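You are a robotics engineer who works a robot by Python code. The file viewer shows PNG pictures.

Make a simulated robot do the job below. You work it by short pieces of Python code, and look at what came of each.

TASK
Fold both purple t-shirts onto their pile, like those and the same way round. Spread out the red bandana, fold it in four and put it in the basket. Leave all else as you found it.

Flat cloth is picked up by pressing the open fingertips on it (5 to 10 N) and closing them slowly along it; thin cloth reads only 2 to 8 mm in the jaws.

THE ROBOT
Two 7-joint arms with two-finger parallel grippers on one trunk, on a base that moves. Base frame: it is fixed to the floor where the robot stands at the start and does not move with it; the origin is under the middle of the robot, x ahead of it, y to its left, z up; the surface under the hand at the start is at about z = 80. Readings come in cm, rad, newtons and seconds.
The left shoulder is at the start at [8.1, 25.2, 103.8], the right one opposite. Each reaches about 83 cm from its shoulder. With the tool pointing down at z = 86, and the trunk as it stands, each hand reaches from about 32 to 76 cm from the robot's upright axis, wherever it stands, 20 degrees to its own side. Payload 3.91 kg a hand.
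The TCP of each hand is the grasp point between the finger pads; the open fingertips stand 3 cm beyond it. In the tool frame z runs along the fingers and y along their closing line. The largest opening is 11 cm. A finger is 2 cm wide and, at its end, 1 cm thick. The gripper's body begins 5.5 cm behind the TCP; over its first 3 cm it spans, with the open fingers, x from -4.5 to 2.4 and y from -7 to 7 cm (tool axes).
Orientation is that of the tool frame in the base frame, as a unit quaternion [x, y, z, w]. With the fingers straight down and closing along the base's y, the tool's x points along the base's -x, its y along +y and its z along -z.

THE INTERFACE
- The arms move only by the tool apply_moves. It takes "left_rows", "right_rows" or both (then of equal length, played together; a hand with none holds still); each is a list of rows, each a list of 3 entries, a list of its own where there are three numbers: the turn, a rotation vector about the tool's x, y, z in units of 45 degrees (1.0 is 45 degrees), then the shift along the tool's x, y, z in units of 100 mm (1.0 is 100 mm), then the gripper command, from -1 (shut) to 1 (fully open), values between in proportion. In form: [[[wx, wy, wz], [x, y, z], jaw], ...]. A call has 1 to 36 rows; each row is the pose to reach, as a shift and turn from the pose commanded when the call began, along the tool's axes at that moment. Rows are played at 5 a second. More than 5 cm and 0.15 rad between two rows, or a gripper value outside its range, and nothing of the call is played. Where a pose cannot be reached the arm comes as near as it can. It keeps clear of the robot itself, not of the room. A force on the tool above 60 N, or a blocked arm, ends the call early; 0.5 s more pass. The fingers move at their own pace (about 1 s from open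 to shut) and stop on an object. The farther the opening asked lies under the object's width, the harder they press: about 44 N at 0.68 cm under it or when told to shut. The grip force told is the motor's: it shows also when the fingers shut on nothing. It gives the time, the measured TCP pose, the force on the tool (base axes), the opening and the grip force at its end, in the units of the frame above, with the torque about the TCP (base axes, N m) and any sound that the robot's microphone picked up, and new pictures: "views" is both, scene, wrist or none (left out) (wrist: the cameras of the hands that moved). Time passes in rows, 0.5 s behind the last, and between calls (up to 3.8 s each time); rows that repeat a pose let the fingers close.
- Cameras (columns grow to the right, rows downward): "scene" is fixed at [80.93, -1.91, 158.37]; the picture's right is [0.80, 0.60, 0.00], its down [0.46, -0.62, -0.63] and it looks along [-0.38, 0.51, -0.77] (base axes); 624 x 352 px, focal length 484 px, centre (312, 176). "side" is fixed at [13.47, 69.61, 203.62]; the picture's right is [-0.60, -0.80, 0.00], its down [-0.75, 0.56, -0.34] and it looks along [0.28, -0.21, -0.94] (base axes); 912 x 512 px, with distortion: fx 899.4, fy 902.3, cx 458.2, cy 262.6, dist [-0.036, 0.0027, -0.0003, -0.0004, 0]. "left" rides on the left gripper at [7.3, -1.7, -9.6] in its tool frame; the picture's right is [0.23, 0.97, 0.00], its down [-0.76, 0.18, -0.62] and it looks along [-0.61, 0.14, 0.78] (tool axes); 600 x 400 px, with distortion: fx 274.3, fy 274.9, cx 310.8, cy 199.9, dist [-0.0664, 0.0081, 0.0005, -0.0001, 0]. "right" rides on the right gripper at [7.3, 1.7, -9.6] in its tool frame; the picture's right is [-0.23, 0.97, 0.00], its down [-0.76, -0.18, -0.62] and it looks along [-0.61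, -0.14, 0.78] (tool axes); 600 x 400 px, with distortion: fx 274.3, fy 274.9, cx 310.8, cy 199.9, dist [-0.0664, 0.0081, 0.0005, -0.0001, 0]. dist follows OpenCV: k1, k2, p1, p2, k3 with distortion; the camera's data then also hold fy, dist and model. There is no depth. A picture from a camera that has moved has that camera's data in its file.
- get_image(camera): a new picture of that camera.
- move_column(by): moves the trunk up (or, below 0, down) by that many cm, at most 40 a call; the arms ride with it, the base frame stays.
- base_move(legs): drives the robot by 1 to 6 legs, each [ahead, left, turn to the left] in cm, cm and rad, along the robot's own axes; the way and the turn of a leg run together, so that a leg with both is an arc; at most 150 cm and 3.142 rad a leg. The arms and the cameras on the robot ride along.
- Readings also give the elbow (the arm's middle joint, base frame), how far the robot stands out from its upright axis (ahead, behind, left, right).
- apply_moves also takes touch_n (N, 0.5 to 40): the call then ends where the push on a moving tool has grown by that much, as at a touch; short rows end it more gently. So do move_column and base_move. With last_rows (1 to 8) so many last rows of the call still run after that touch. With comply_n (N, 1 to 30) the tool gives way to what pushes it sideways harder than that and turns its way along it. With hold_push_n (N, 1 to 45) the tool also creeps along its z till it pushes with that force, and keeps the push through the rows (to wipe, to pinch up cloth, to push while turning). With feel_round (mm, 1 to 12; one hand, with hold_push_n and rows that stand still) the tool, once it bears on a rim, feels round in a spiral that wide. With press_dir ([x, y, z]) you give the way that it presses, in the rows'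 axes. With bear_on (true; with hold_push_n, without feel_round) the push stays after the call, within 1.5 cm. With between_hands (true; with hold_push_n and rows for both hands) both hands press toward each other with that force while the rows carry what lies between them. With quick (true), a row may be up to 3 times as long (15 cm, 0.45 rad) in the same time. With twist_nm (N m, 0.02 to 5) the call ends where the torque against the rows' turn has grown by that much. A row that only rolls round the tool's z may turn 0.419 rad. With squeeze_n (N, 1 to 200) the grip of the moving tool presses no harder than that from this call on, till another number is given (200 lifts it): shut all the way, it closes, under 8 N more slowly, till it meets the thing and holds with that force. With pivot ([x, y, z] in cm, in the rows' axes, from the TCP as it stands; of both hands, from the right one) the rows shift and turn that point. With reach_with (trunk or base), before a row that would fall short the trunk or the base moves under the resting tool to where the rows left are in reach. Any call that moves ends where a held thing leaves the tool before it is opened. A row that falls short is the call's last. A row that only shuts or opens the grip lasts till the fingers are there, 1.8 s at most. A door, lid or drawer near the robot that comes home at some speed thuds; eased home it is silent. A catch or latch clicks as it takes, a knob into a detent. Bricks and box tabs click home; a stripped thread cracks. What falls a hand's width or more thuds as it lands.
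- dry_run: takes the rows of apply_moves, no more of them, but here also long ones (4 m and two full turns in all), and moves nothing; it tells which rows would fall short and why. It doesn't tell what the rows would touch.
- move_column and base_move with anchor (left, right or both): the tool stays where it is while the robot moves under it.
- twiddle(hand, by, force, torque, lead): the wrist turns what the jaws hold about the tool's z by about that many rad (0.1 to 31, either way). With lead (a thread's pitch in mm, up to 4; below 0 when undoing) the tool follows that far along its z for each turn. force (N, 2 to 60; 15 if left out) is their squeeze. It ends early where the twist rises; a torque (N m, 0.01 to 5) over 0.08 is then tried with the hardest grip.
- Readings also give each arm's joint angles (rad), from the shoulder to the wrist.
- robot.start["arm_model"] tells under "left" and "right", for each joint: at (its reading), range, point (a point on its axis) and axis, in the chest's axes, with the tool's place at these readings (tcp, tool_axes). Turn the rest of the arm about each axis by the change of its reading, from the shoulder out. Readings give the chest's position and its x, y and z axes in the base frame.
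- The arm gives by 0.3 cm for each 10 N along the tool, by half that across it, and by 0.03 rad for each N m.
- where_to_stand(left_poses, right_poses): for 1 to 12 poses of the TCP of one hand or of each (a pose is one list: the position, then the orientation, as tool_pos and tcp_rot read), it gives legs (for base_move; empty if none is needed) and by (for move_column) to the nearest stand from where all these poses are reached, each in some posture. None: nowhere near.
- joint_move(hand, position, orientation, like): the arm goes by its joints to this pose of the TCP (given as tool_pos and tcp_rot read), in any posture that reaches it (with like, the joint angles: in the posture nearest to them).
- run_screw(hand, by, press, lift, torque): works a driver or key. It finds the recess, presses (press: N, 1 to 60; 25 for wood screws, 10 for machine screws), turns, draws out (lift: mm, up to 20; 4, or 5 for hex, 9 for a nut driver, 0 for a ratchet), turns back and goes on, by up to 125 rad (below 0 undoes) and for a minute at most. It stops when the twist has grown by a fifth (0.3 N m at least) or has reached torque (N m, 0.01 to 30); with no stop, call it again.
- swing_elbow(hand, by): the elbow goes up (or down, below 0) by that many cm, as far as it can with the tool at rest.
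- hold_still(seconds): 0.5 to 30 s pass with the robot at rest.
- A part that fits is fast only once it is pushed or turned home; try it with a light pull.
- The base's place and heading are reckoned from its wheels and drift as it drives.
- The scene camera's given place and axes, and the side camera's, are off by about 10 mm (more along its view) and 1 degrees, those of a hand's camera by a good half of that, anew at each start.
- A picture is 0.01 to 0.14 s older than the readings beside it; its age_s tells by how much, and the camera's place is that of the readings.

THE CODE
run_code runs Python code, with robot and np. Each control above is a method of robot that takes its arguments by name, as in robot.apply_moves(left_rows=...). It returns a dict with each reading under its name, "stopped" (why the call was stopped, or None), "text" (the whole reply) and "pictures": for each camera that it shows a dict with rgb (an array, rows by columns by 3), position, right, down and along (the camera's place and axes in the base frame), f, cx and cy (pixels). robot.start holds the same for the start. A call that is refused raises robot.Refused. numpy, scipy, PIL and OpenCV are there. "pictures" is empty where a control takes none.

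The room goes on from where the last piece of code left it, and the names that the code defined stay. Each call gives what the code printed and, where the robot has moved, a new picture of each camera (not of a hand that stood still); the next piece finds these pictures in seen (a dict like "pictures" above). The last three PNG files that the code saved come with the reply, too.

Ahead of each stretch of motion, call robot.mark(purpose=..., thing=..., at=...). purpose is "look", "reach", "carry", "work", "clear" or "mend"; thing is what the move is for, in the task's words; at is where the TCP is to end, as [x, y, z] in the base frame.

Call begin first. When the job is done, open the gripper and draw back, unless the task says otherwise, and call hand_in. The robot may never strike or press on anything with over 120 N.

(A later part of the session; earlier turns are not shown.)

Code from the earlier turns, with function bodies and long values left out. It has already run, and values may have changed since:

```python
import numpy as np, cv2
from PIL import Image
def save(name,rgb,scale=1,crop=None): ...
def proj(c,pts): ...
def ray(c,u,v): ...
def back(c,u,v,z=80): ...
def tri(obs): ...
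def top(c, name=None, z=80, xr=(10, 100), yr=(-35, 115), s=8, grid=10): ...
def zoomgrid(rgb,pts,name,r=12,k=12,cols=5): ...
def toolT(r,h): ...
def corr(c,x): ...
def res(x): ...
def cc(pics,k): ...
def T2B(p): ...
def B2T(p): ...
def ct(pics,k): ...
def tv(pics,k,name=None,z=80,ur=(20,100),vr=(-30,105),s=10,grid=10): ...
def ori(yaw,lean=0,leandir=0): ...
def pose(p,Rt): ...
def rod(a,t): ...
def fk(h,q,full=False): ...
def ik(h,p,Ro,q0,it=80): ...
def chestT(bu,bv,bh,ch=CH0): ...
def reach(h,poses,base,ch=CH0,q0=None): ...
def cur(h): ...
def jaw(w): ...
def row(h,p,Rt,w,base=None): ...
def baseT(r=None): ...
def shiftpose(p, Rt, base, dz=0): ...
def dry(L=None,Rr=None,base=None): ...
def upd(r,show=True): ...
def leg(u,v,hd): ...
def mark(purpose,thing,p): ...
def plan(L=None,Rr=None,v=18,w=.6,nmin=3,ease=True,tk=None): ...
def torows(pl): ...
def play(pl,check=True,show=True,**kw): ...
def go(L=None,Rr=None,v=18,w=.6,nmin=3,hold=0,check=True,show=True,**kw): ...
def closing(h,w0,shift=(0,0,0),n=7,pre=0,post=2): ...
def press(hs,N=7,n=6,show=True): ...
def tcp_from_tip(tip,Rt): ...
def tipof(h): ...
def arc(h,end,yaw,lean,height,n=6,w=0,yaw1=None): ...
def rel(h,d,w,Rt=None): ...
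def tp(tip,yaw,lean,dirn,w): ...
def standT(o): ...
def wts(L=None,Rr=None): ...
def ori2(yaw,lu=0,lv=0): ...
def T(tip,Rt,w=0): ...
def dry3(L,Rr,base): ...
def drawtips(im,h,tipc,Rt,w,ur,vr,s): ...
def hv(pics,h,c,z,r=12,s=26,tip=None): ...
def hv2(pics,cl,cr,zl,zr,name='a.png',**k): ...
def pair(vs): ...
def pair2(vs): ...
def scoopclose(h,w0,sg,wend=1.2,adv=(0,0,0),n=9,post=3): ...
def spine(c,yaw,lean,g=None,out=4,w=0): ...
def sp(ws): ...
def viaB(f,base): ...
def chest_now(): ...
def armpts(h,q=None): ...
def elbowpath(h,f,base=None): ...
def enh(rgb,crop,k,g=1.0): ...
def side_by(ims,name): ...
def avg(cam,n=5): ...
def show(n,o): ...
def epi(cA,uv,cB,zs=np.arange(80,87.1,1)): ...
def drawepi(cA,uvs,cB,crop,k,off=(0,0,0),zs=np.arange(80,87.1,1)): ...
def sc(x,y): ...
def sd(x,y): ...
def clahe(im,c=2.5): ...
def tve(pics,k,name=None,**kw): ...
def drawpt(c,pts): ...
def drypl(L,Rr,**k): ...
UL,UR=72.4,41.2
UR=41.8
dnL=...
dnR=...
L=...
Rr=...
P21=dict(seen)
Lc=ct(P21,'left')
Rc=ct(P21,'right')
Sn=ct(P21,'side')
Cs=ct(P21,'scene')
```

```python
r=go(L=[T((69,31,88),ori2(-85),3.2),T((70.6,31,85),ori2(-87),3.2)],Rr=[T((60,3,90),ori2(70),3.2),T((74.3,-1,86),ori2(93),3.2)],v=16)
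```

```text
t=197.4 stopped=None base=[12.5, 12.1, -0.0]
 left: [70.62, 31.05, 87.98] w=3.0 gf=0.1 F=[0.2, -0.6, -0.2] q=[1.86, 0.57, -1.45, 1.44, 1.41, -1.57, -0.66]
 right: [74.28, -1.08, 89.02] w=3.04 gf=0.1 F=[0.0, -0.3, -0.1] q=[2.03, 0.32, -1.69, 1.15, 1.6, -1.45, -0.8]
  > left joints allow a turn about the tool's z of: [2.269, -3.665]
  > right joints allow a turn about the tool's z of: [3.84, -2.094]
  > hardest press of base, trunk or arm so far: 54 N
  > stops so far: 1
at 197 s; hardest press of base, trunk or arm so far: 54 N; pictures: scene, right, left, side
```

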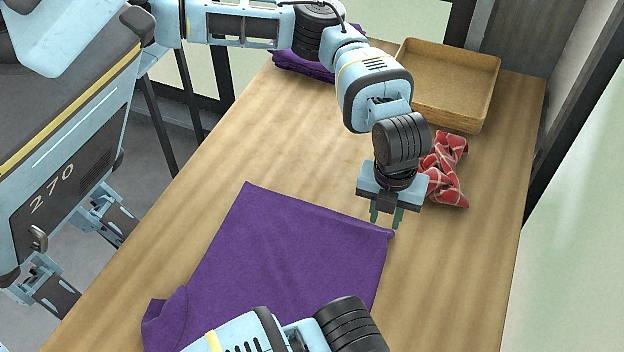

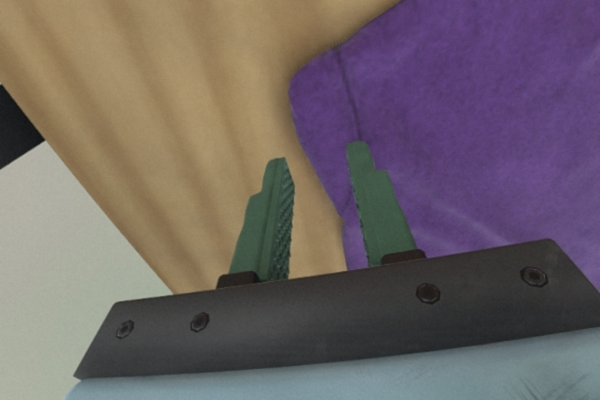

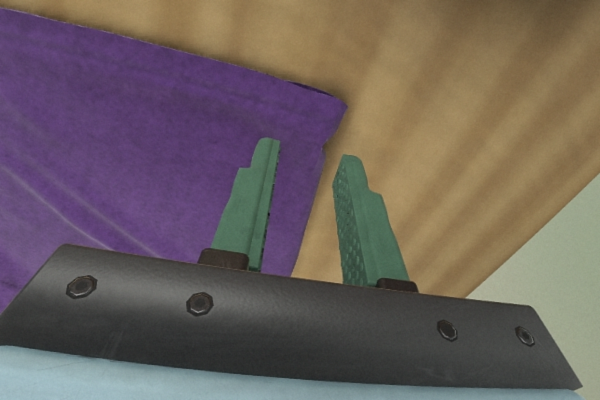

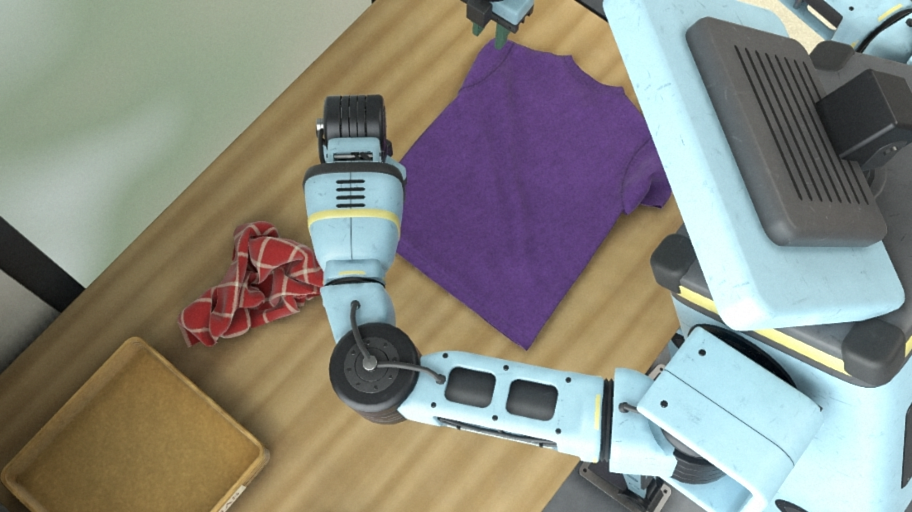

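```python
P22=dict(seen);P22['side']=avg('side',4)
tve(P22,'side','a.png',z=80.3,ur=(32,82),vr=(-18,38),s=20,grid=5)
hv2(P22,(66,27),(70,0),80.1,80.7,'b.png')
```

```text
at 197 s; hardest press of base, trunk or arm so far: 54 N; pictures: a.png, b.png
```

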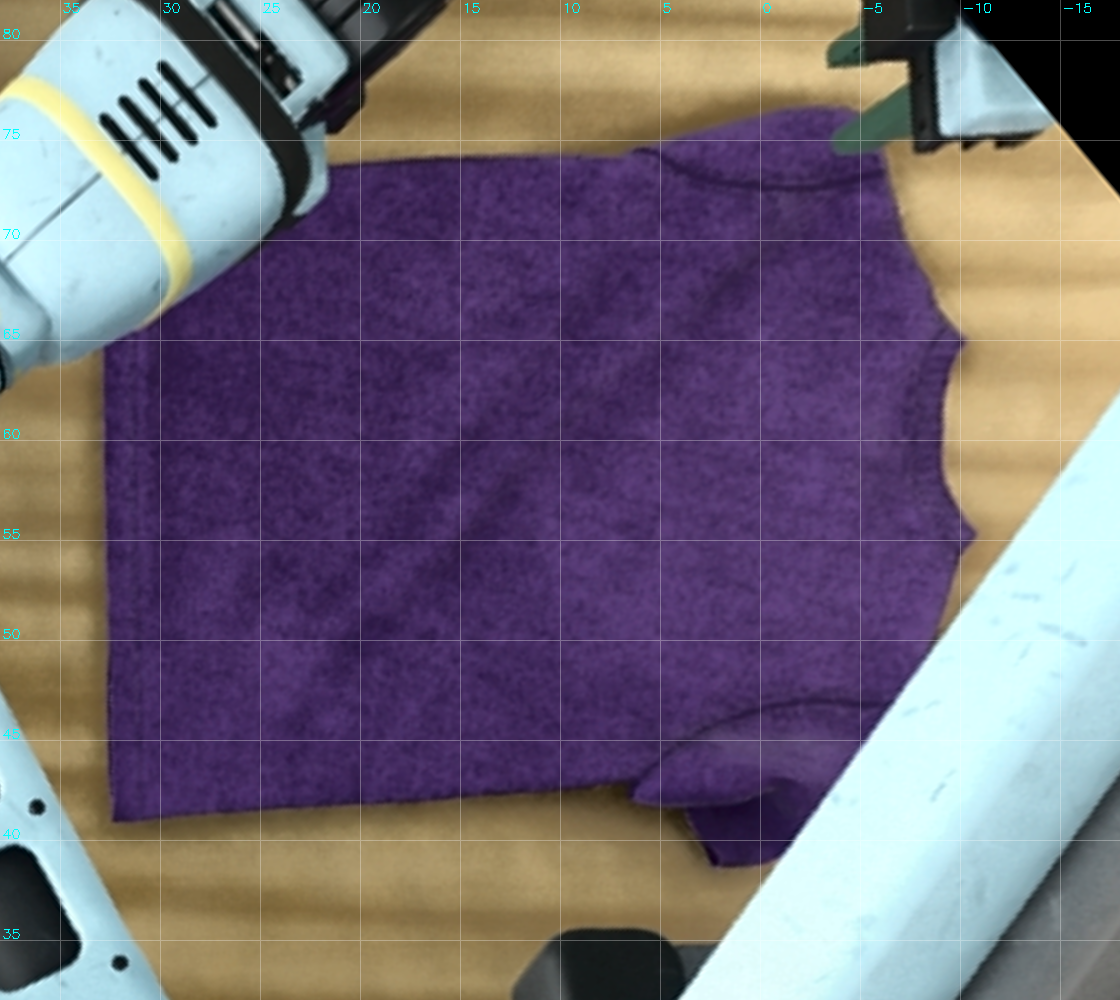

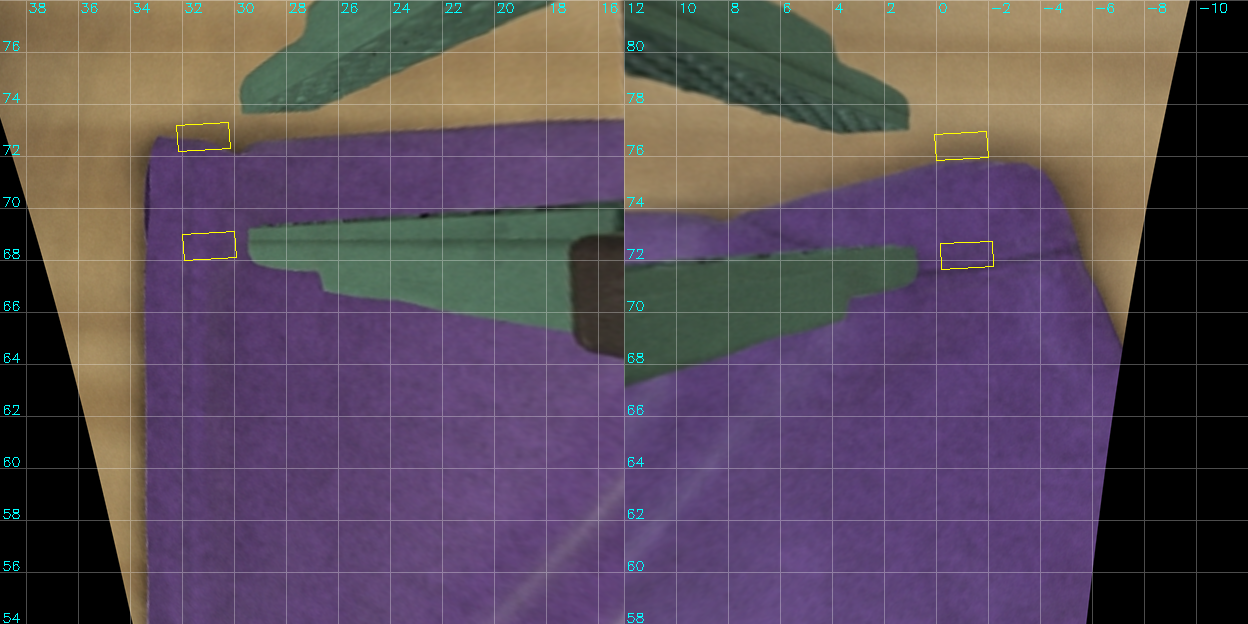

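```python
mark('reach','far side of the second purple t-shirt',(70.3,31.3,82.7))
go(L=[T((70.3,31.4,82.5),ori2(-87),3.0),T((70.3,31.4,80.6),ori2(-87),3.0)],Rr=[T((73.6,-1.4,83),ori2(93),3.3),T((73.6,-1.4,81.2),ori2(93),3.3)],v=9,show=False)
r=press(['left','right'],7,6)
r=play({'left':closing('left',3.0,(-.55,0,0),n=7,post=3),'right':closing('right',3.3,(-.7,0,0),n=7,post=3)},check=False,hold_push_n=7)
```

```text
t=200.0 stopped=None base=[12.5, 12.1, -0.0]
 left: [70.3, 31.41, 82.64] w=3.0 gf=0.5 F=[-0.5, 0.4, 8.4] q=[1.77, 0.57, -1.47, 1.41, 1.35, -1.48, -0.68]
 right: [73.62, -1.28, 83.27] w=3.33 gf=0.1 F=[0.8, 0.1, 6.4] q=[1.93, 0.32, -1.7, 1.14, 1.54, -1.37, -0.8]
  > left joints allow a turn about the tool's z of: [2.269, -4.014]
  > right joints allow a turn about the tool's z of: [3.84, -2.094]
  > hardest press of base, trunk or arm so far: 54 N
  > stops so far: 1
t=202.6 stopped=None base=[12.5, 12.1, -0.0]
 left: [69.83, 31.31, 82.67] w=0.26 gf=19.2 F=[2.2, 0.1, 7.3] q=[1.77, 0.58, -1.47, 1.44, 1.34, -1.48, -0.67]
 right: [73.05, -1.3, 83.31] w=0.46 gf=8.6 F=[1.8, 0.3, 6.7] q=[1.93, 0.35, -1.7, 1.19, 1.52, -1.36, -0.77]
  > left joints allow a turn about the tool's z of: [2.269, -4.014]
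  > right joints allow a turn about the tool's z of: [3.665, -2.094]
  > hardest press of base, trunk or arm so far: 54 N
  > stops so far: 1
at 203 s; hardest press of base, trunk or arm so far: 54 N; pictures: scene, right, left, side
```

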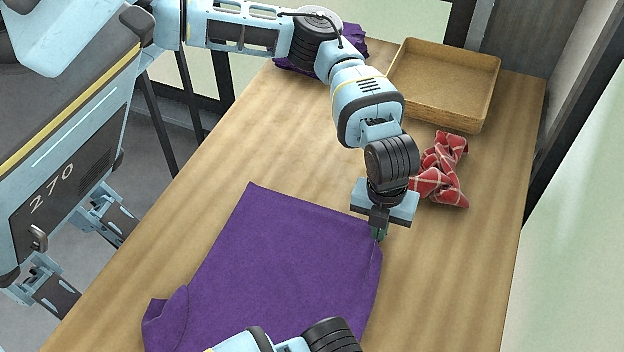

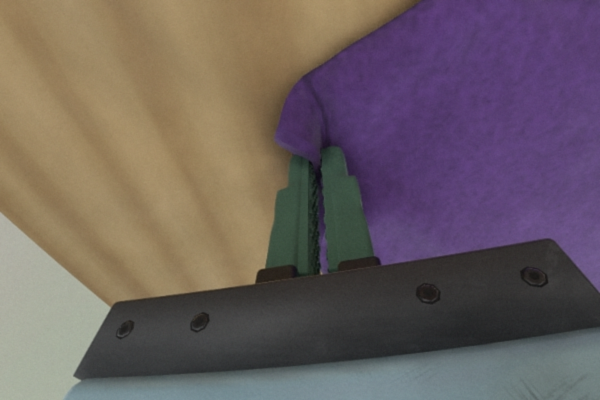

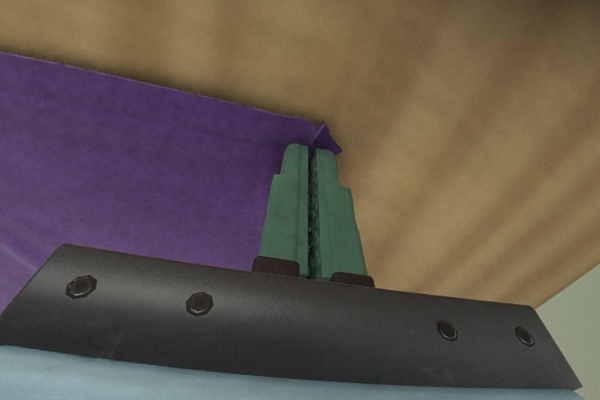

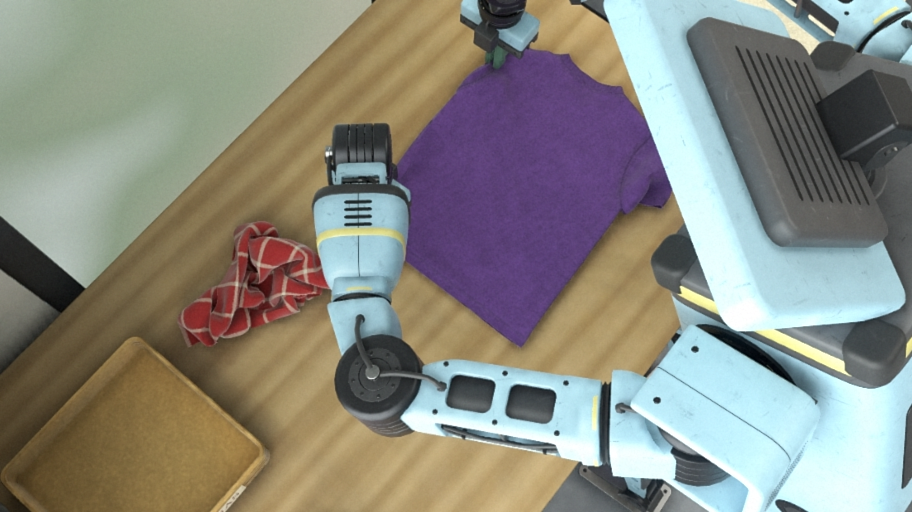

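```python
mark('work','far side of the second purple t-shirt',(61,31,84))
r=go(L=arc('left',(63.0,31.0,81.1),-87,33,2.4),Rr=arc('right',(63.9,-1.7,81.9),93,30,3.5),v=9,w=.45,hold=1)
```

```text
t=204.8 stopped=None base=[12.5, 12.1, -0.0]
 left: [61.28, 30.95, 83.34] w=0.23 gf=18.8 F=[-0.0, -0.2, 0.2] q=[1.66, 0.84, -1.57, 2.17, 0.62, -1.41, -0.09]
 right: [62.31, -1.77, 84.24] w=0.46 gf=7.4 F=[-0.3, -0.3, -0.2] q=[1.94, 0.65, -1.84, 2.07, 0.8, -1.28, -0.02]
  > left joints allow a turn about the tool's z of: [3.491, -4.538]
  > right joints allow a turn about the tool's z of: [4.363, -3.491]
  > hardest press of base, trunk or arm so far: 54 N
  > stops so far: 1
at 205 s; hardest press of base, trunk or arm so far: 54 N; pictures: scene, right, left, side
```

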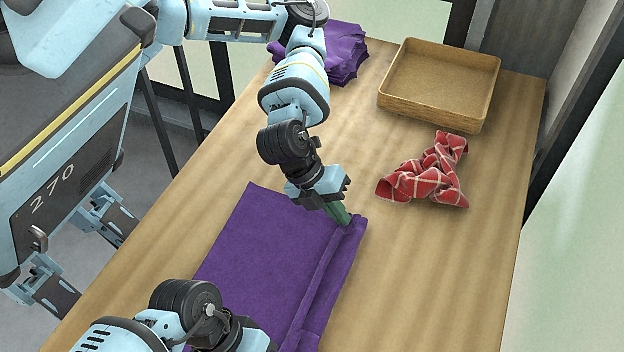

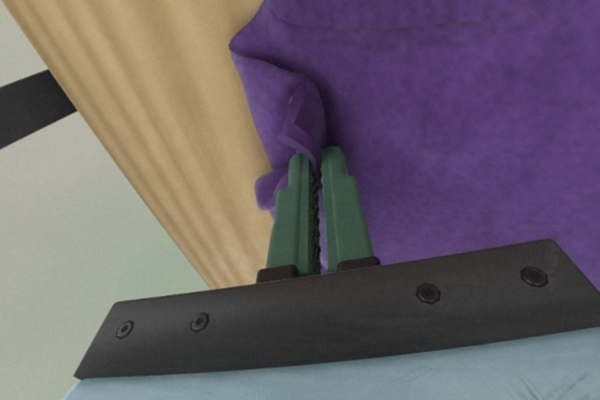

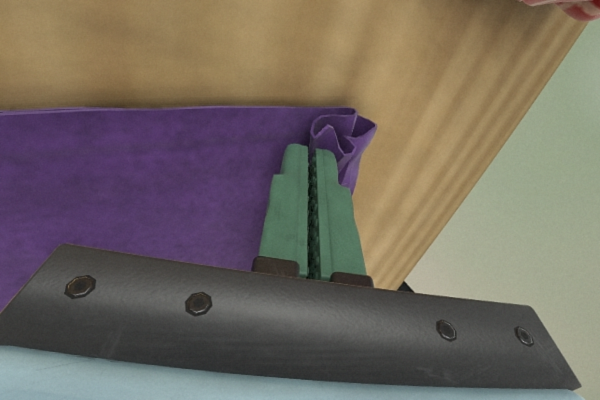

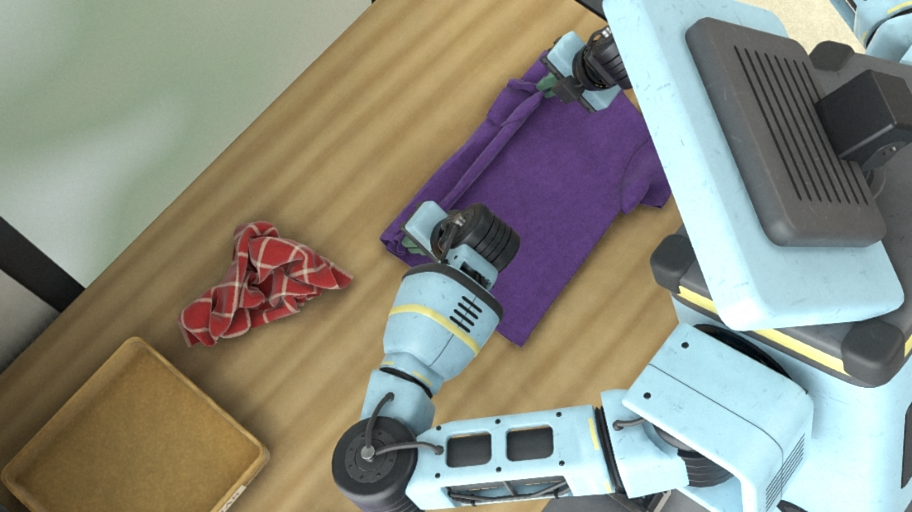

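```python
P23=dict(seen);P23['side']=avg('side',4);P23['right']=avg('right',3)
tve(P23,'side','a.png',z=80.8,ur=(38,78),vr=(-14,38),s=24,grid=2)
side_by([enh(P23['right']['rgb'],(200,0,400,240),4),enh(P23['scene']['rgb'],(260,200,380,352),6)],'b.png')
```

```text
at 205 s; hardest press of base, trunk or arm so far: 54 N; pictures: a.png, b.png
```

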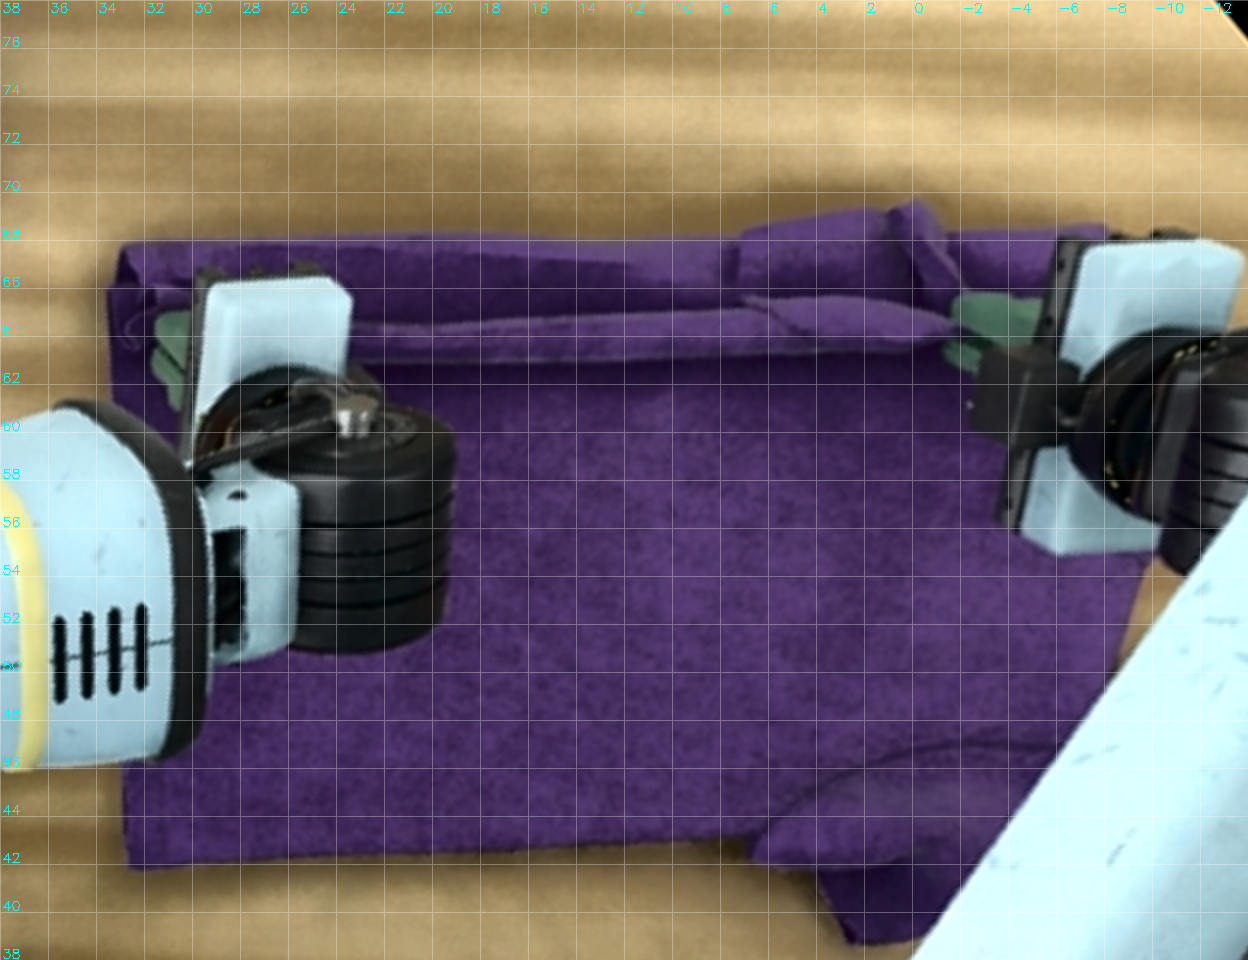

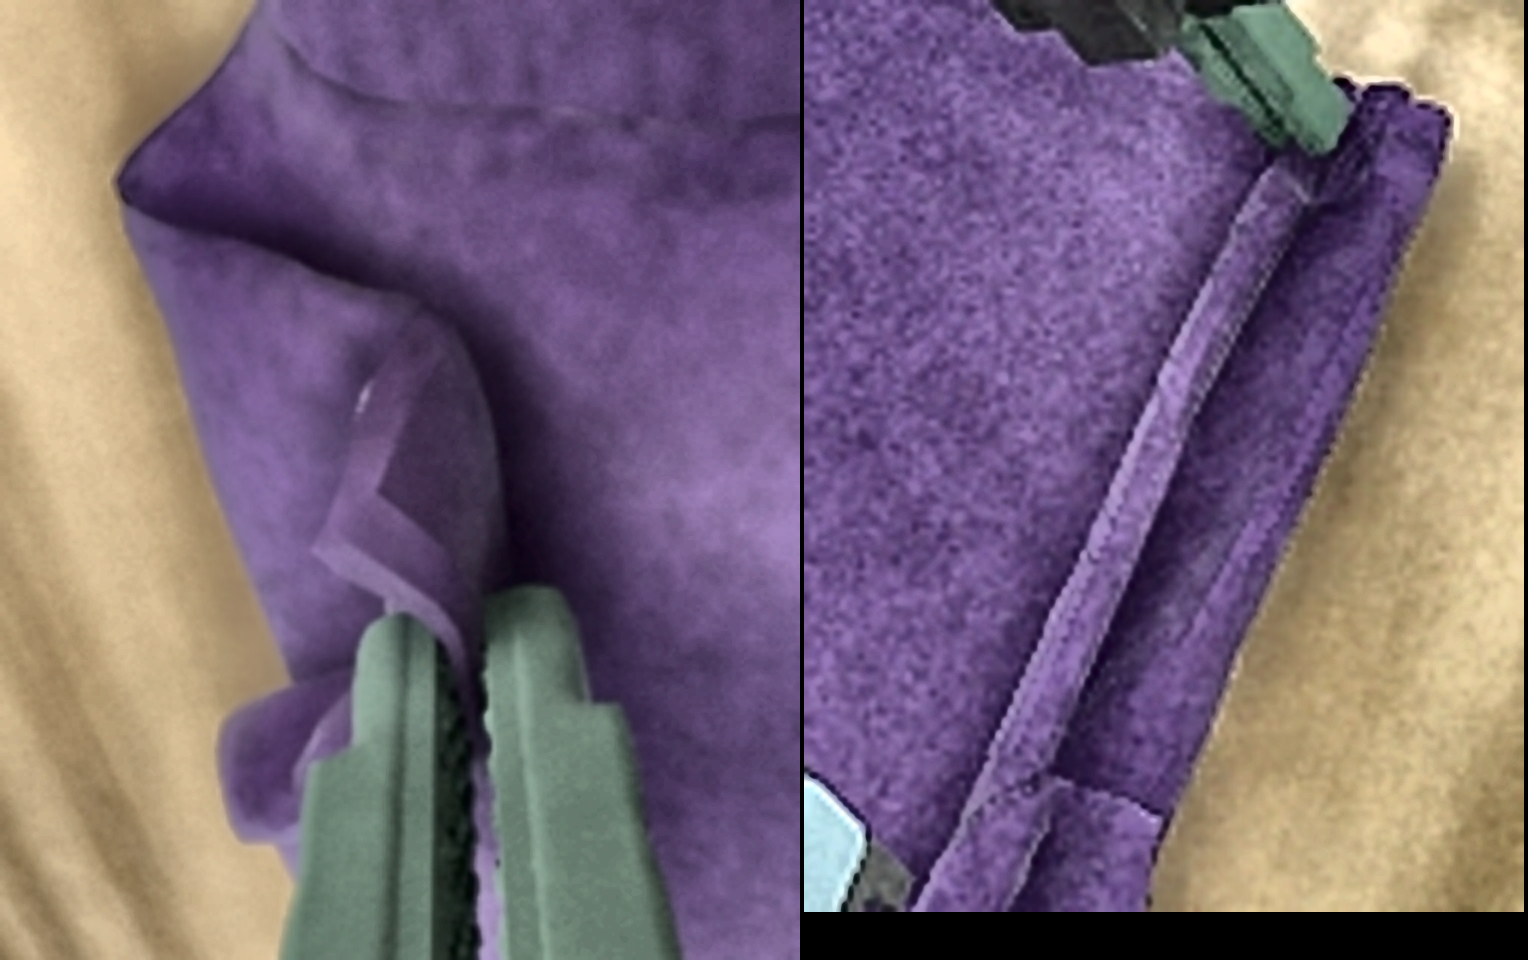

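```python
mark('clear','second purple t-shirt',(55,30,89))
r=go(L=[tp((61.4,30.9,81.0),-87,28,183,0),tp((60.5,30.9,81.0),-87,12,183,1.8),tp((59.5,30.8,80.55),-87,0,183,2.2),tp((55,30.6,80.6),-87,0,183,2.2),tp((53,30.6,87),-87,0,183,3)],
     Rr=[tp((63.9,-1.7,81.8),93,24,183,0),tp((63.0,-1.7,81.7),93,10,183,1.8),tp((62,-1.5,81.2),93,0,183,2.2),tp((55.5,-1.0,81.15),93,0,183,2.2),tp((57,1,88),93,0,183,3)],v=6,w=.45)
```

```text
t=209.5 stopped=None base=[12.5, 12.1, -0.0]
 left: [52.95, 30.68, 90.02] w=2.87 gf=0.0 F=[0.1, -0.3, 0.2] q=[1.82, 0.85, -1.43, 2.2, 1.42, -1.63, -0.19]
 right: [56.96, 1.01, 90.94] w=2.84 gf=0.0 F=[0.4, -0.4, -0.1] q=[2.08, 0.56, -1.68, 1.96, 1.54, -1.47, -0.22]
  > left joints allow a turn about the tool's z of: [2.793, -3.142]
  > right joints allow a turn about the tool's z of: [3.142, -2.793]
  > hardest press of base, trunk or arm so far: 54 N
  > stops so far: 1
at 209 s; hardest press of base, trunk or arm so far: 54 N; pictures: scene, right, left, side
```

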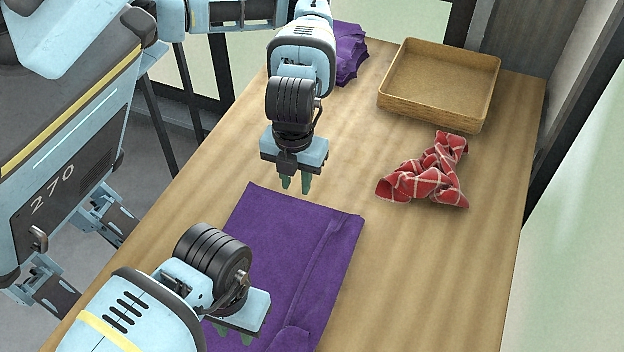

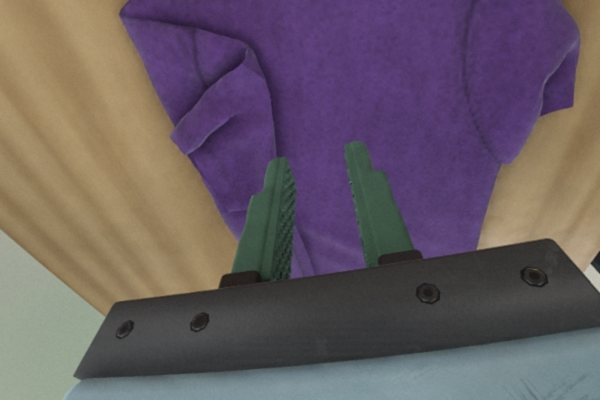

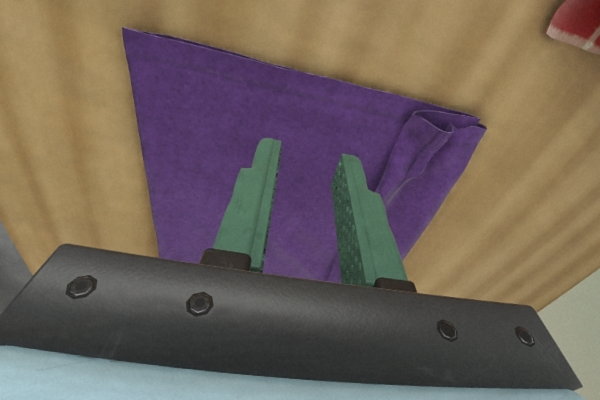

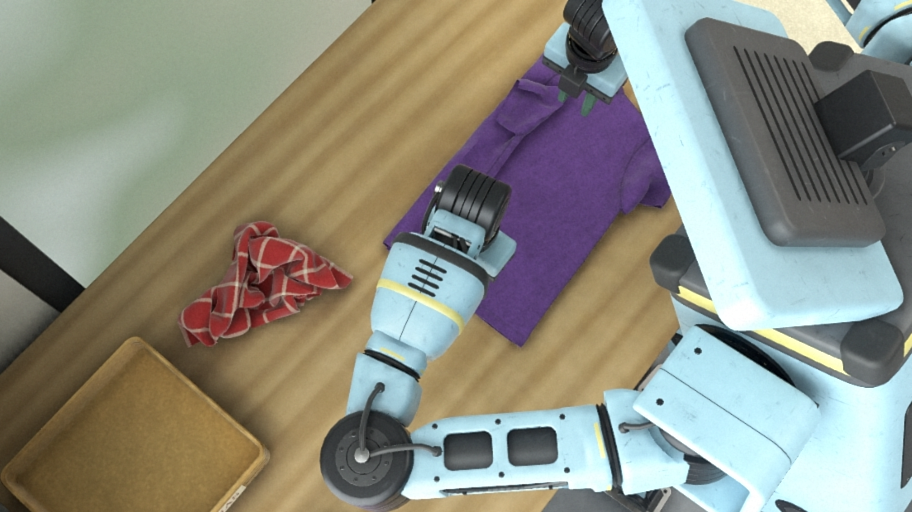

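```python
P24=dict(seen);P24['side']=avg('side',4);P24['right']=avg('right',4)
side_by([enh(P24['right']['rgb'],(110,0,310,260),4),enh(P24['right']['rgb'],(450,0,600,200),4)],'a.png')
tve(P24,'right','b.png',z=81.2,ur=(34,74),vr=(-10,16),s=26,grid=2)
tve(P24,'side','c.png',z=80.8,ur=(36,76),vr=(-14,38),s=22,grid=2);
```

```text
at 209 s; hardest press of base, trunk or arm so far: 54 N; pictures: a.png, b.png, c.png
```

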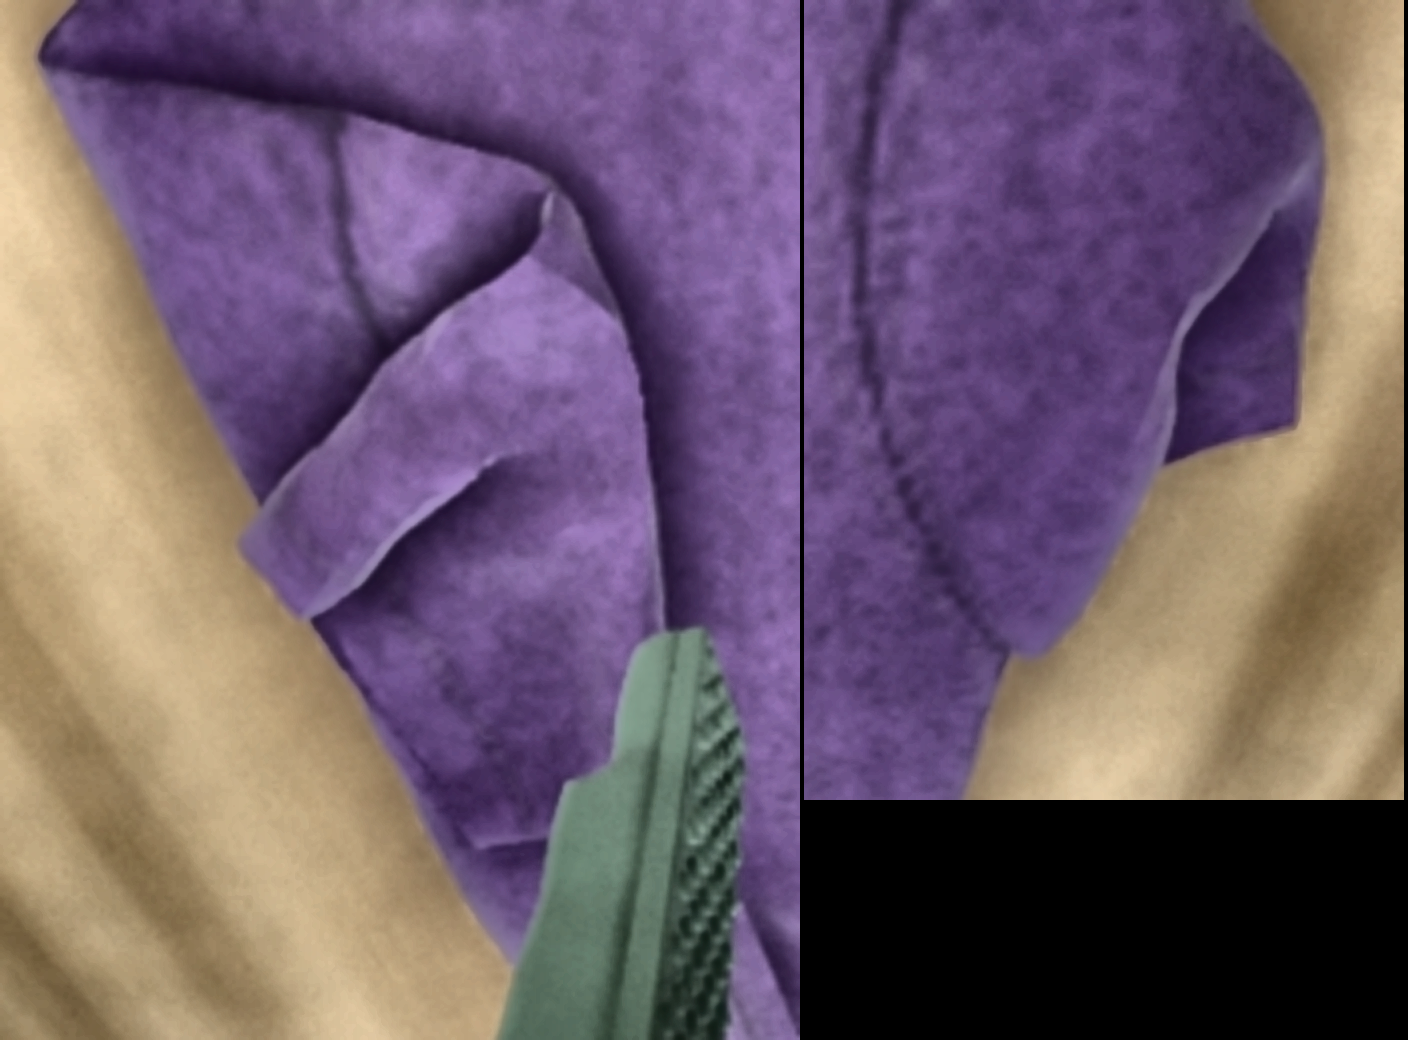

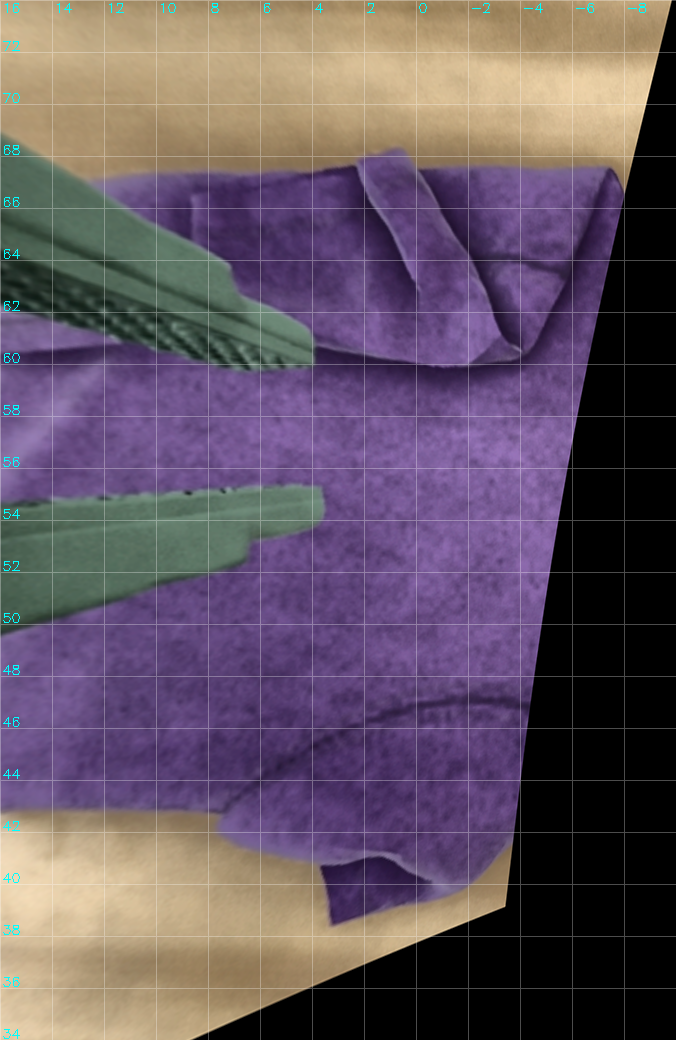

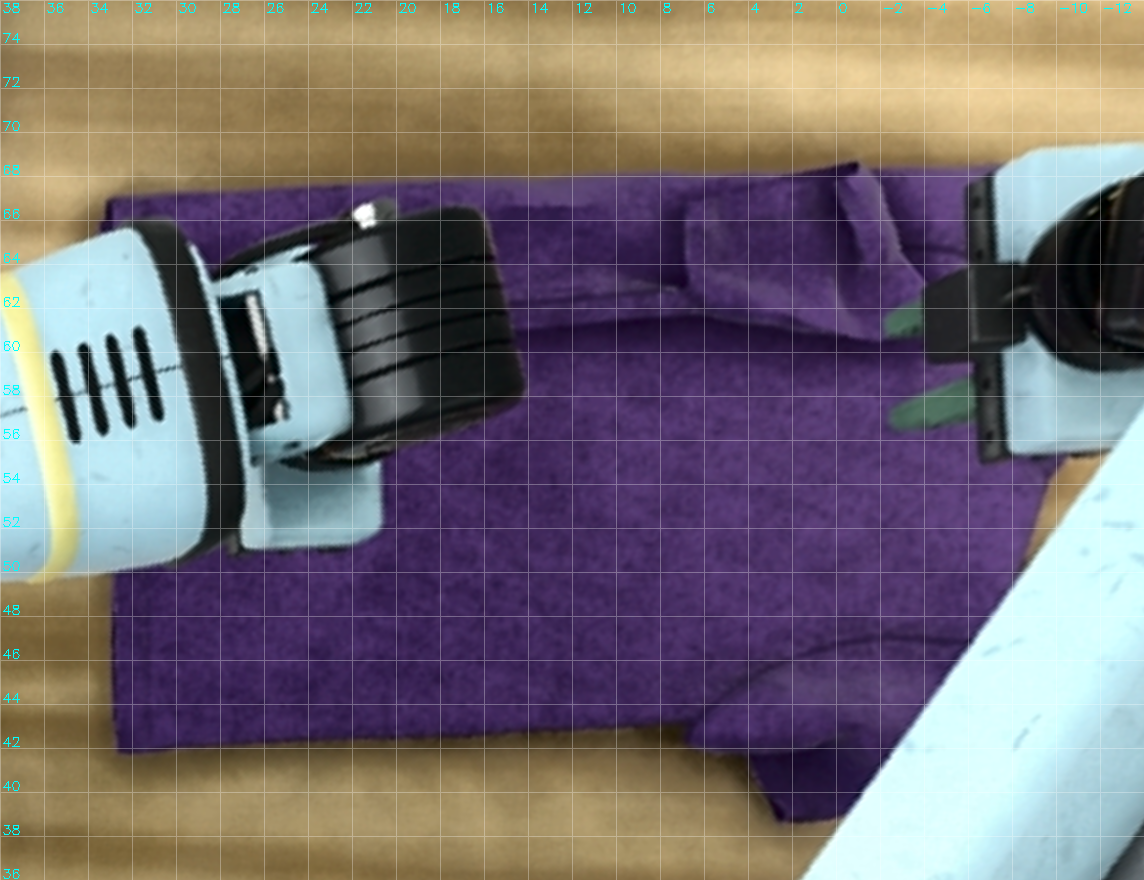

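```python
Rc=ct(P24,'right');Sn=ct(P24,'side')
show('ridge end',[(Rc,171,136),(Sn,519,80)])
mark('reach','far sleeve of the second purple t-shirt',(66.6,.6,84.4))
r=go(L=[T((48,31,86.5),ori2(-88),3.0),T((44,31.6,85),ori2(-88),3.0),T((44,31.6,85),ori2(-88),3.0)],Rr=[T((64,.8,86.5),ori2(45),3.4),T((66.5,.5,84),ori2(29),3.4),T((66.5,.5,81.3),ori2(29),3.4)],v=10,w=.7,hold=1)
```

```text
ridge end [67.5  0.  82.6] [0.24 0.24]
t=212.6 stopped=None base=[12.5, 12.1, -0.0]
 left: [44.02, 31.58, 88.01] w=2.87 gf=0.0 F=[0.0, -0.3, 0.1] q=[1.73, 0.95, -1.47, 2.49, 1.33, -1.62, -0.0]
 right: [66.48, 0.47, 84.23] w=3.33 gf=0.1 F=[0.1, 0.2, 0.3] q=[1.96, 0.43, -1.73, 1.52, 1.5, -1.38, 0.6]
  > left joints allow a turn about the tool's z of: [2.967, -2.967]
  > right joints allow a turn about the tool's z of: [2.443, -3.491]
  > hardest press of base, trunk or arm so far: 54 N
  > stops so far: 1
at 213 s; hardest press of base, trunk or arm so far: 54 N; pictures: scene, right, left, side
```

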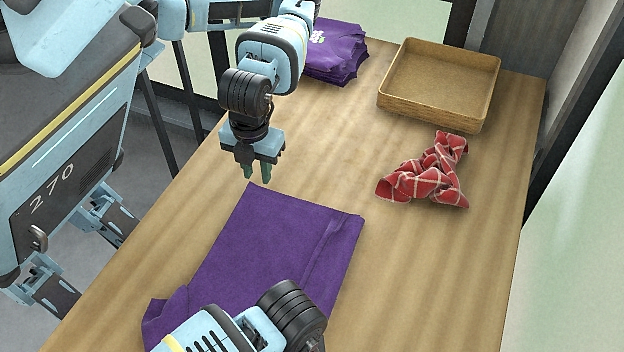

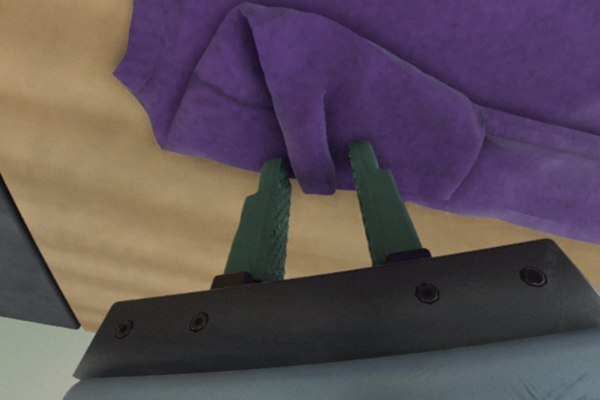

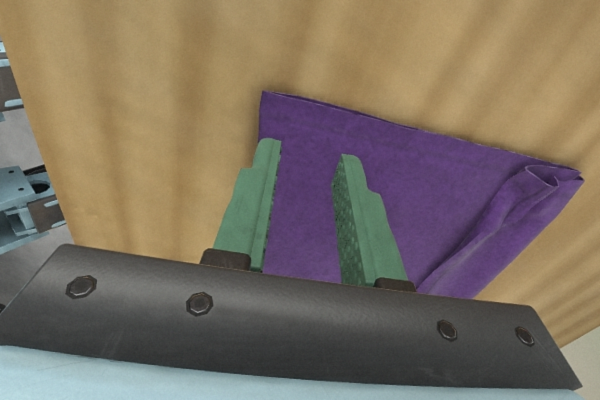

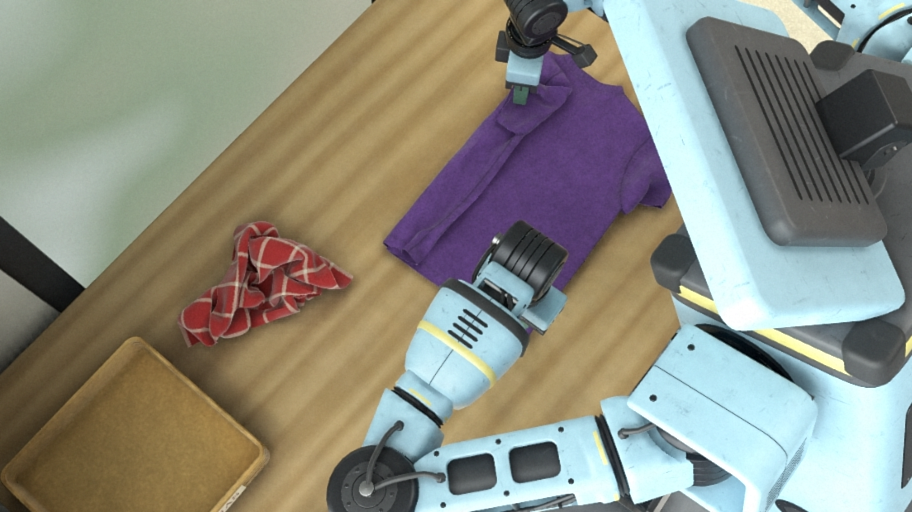

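```python
r=play({'right':closing('right',3.3,(0,0,0),n=5,post=3)},check=False)
if r['right_gripper_width']>.12:
    mark('work','far sleeve of the second purple t-shirt',(52.5,-.5,84.5))
    r=go(Rr=arc('right',(54.2,-.6,82.0),29,30,5.2,yaw1=0),v=10,w=.55,hold=1)
```

```text
t=215.8 stopped=None base=[12.5, 12.1, -0.0]
 left: [44.01, 31.58, 88.01] w=2.87 gf=0.1 F=[-0.2, -0.4, 0.1] q=[1.72, 0.95, -1.47, 2.49, 1.33, -1.62, -0.0]
 right: [66.48, 0.49, 84.25] w=0.26 gf=42.1 F=[0.3, -0.1, -0.1] q=[1.96, 0.43, -1.73, 1.52, 1.5, -1.38, 0.6]
  > right joints allow a turn about the tool's z of: [2.443, -3.491]
  > hardest press of base, trunk or arm so far: 54 N
  > stops so far: 1
t=218.4 stopped=None base=[12.5, 12.1, -0.0]
 left: [44.01, 31.56, 88.03] w=2.87 gf=0.2 F=[0.0, -0.4, 0.3] q=[1.75, 0.95, -1.49, 2.5, 1.34, -1.61, 0.0]
 right: [52.65, -0.81, 84.63] w=0.26 gf=41.1 F=[-0.1, -0.2, 0.3] q=[1.88, 0.66, -1.86, 2.38, 0.66, -1.48, 1.83]
  > right joints allow a turn about the tool's z of: [2.793, -5.411]
  > hardest press of base, trunk or arm so far: 54 N
  > stops so far: 1
at 219 s; hardest press of base, trunk or arm so far: 54 N; pictures: scene, right, side
```

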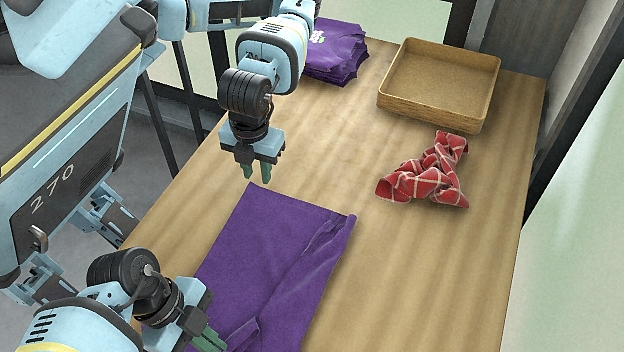

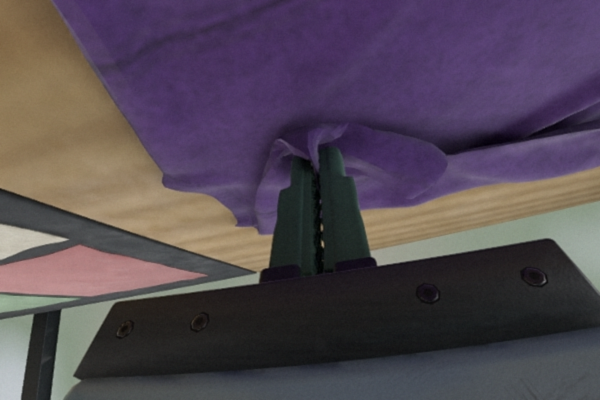

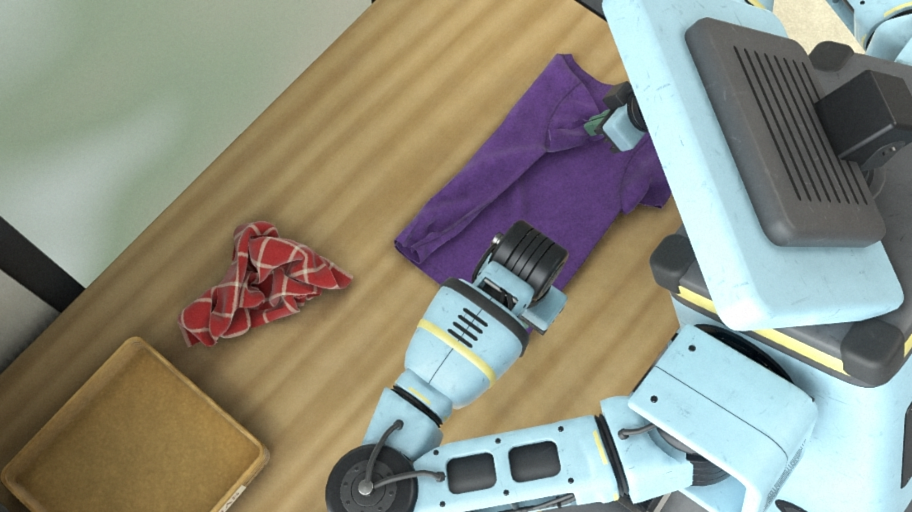

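```python
print(tipof('left'),tipof('right'),baseT())
print(seen.keys())
```

```text
[44.0009171  31.55178873 85.030006  ] [54.14382004 -0.67764696 82.03434909] (np.float64(12.50484369048207), np.float64(12.071830195815826), np.float64(-0.0063086963733256195))
dict_keys(['scene', 'right', 'left', 'side'])
at 219 s; hardest press of base, trunk or arm so far: 54 N; pictures: none, as the robot has not moved
```

```python
pp={'side':avg('side',5),'scene':avg('scene',5),'right':avg('right',3),'left':avg('left',3)}
a=tve(pp,'side','a.png',z=80.3,ur=(28,80),vr=(-20,40),s=16,grid=5)
b=tve(pp,'scene','b.png',z=80.3,ur=(28,80),vr=(-20,40),s=16,grid=5)
Image.fromarray(np.hstack([pp['left']['rgb'],pp['right']['rgb']])).save('c.png')
```

```text
at 219 s; hardest press of base, trunk or arm so far: 54 N; pictures: a.png, b.png, c.png
```

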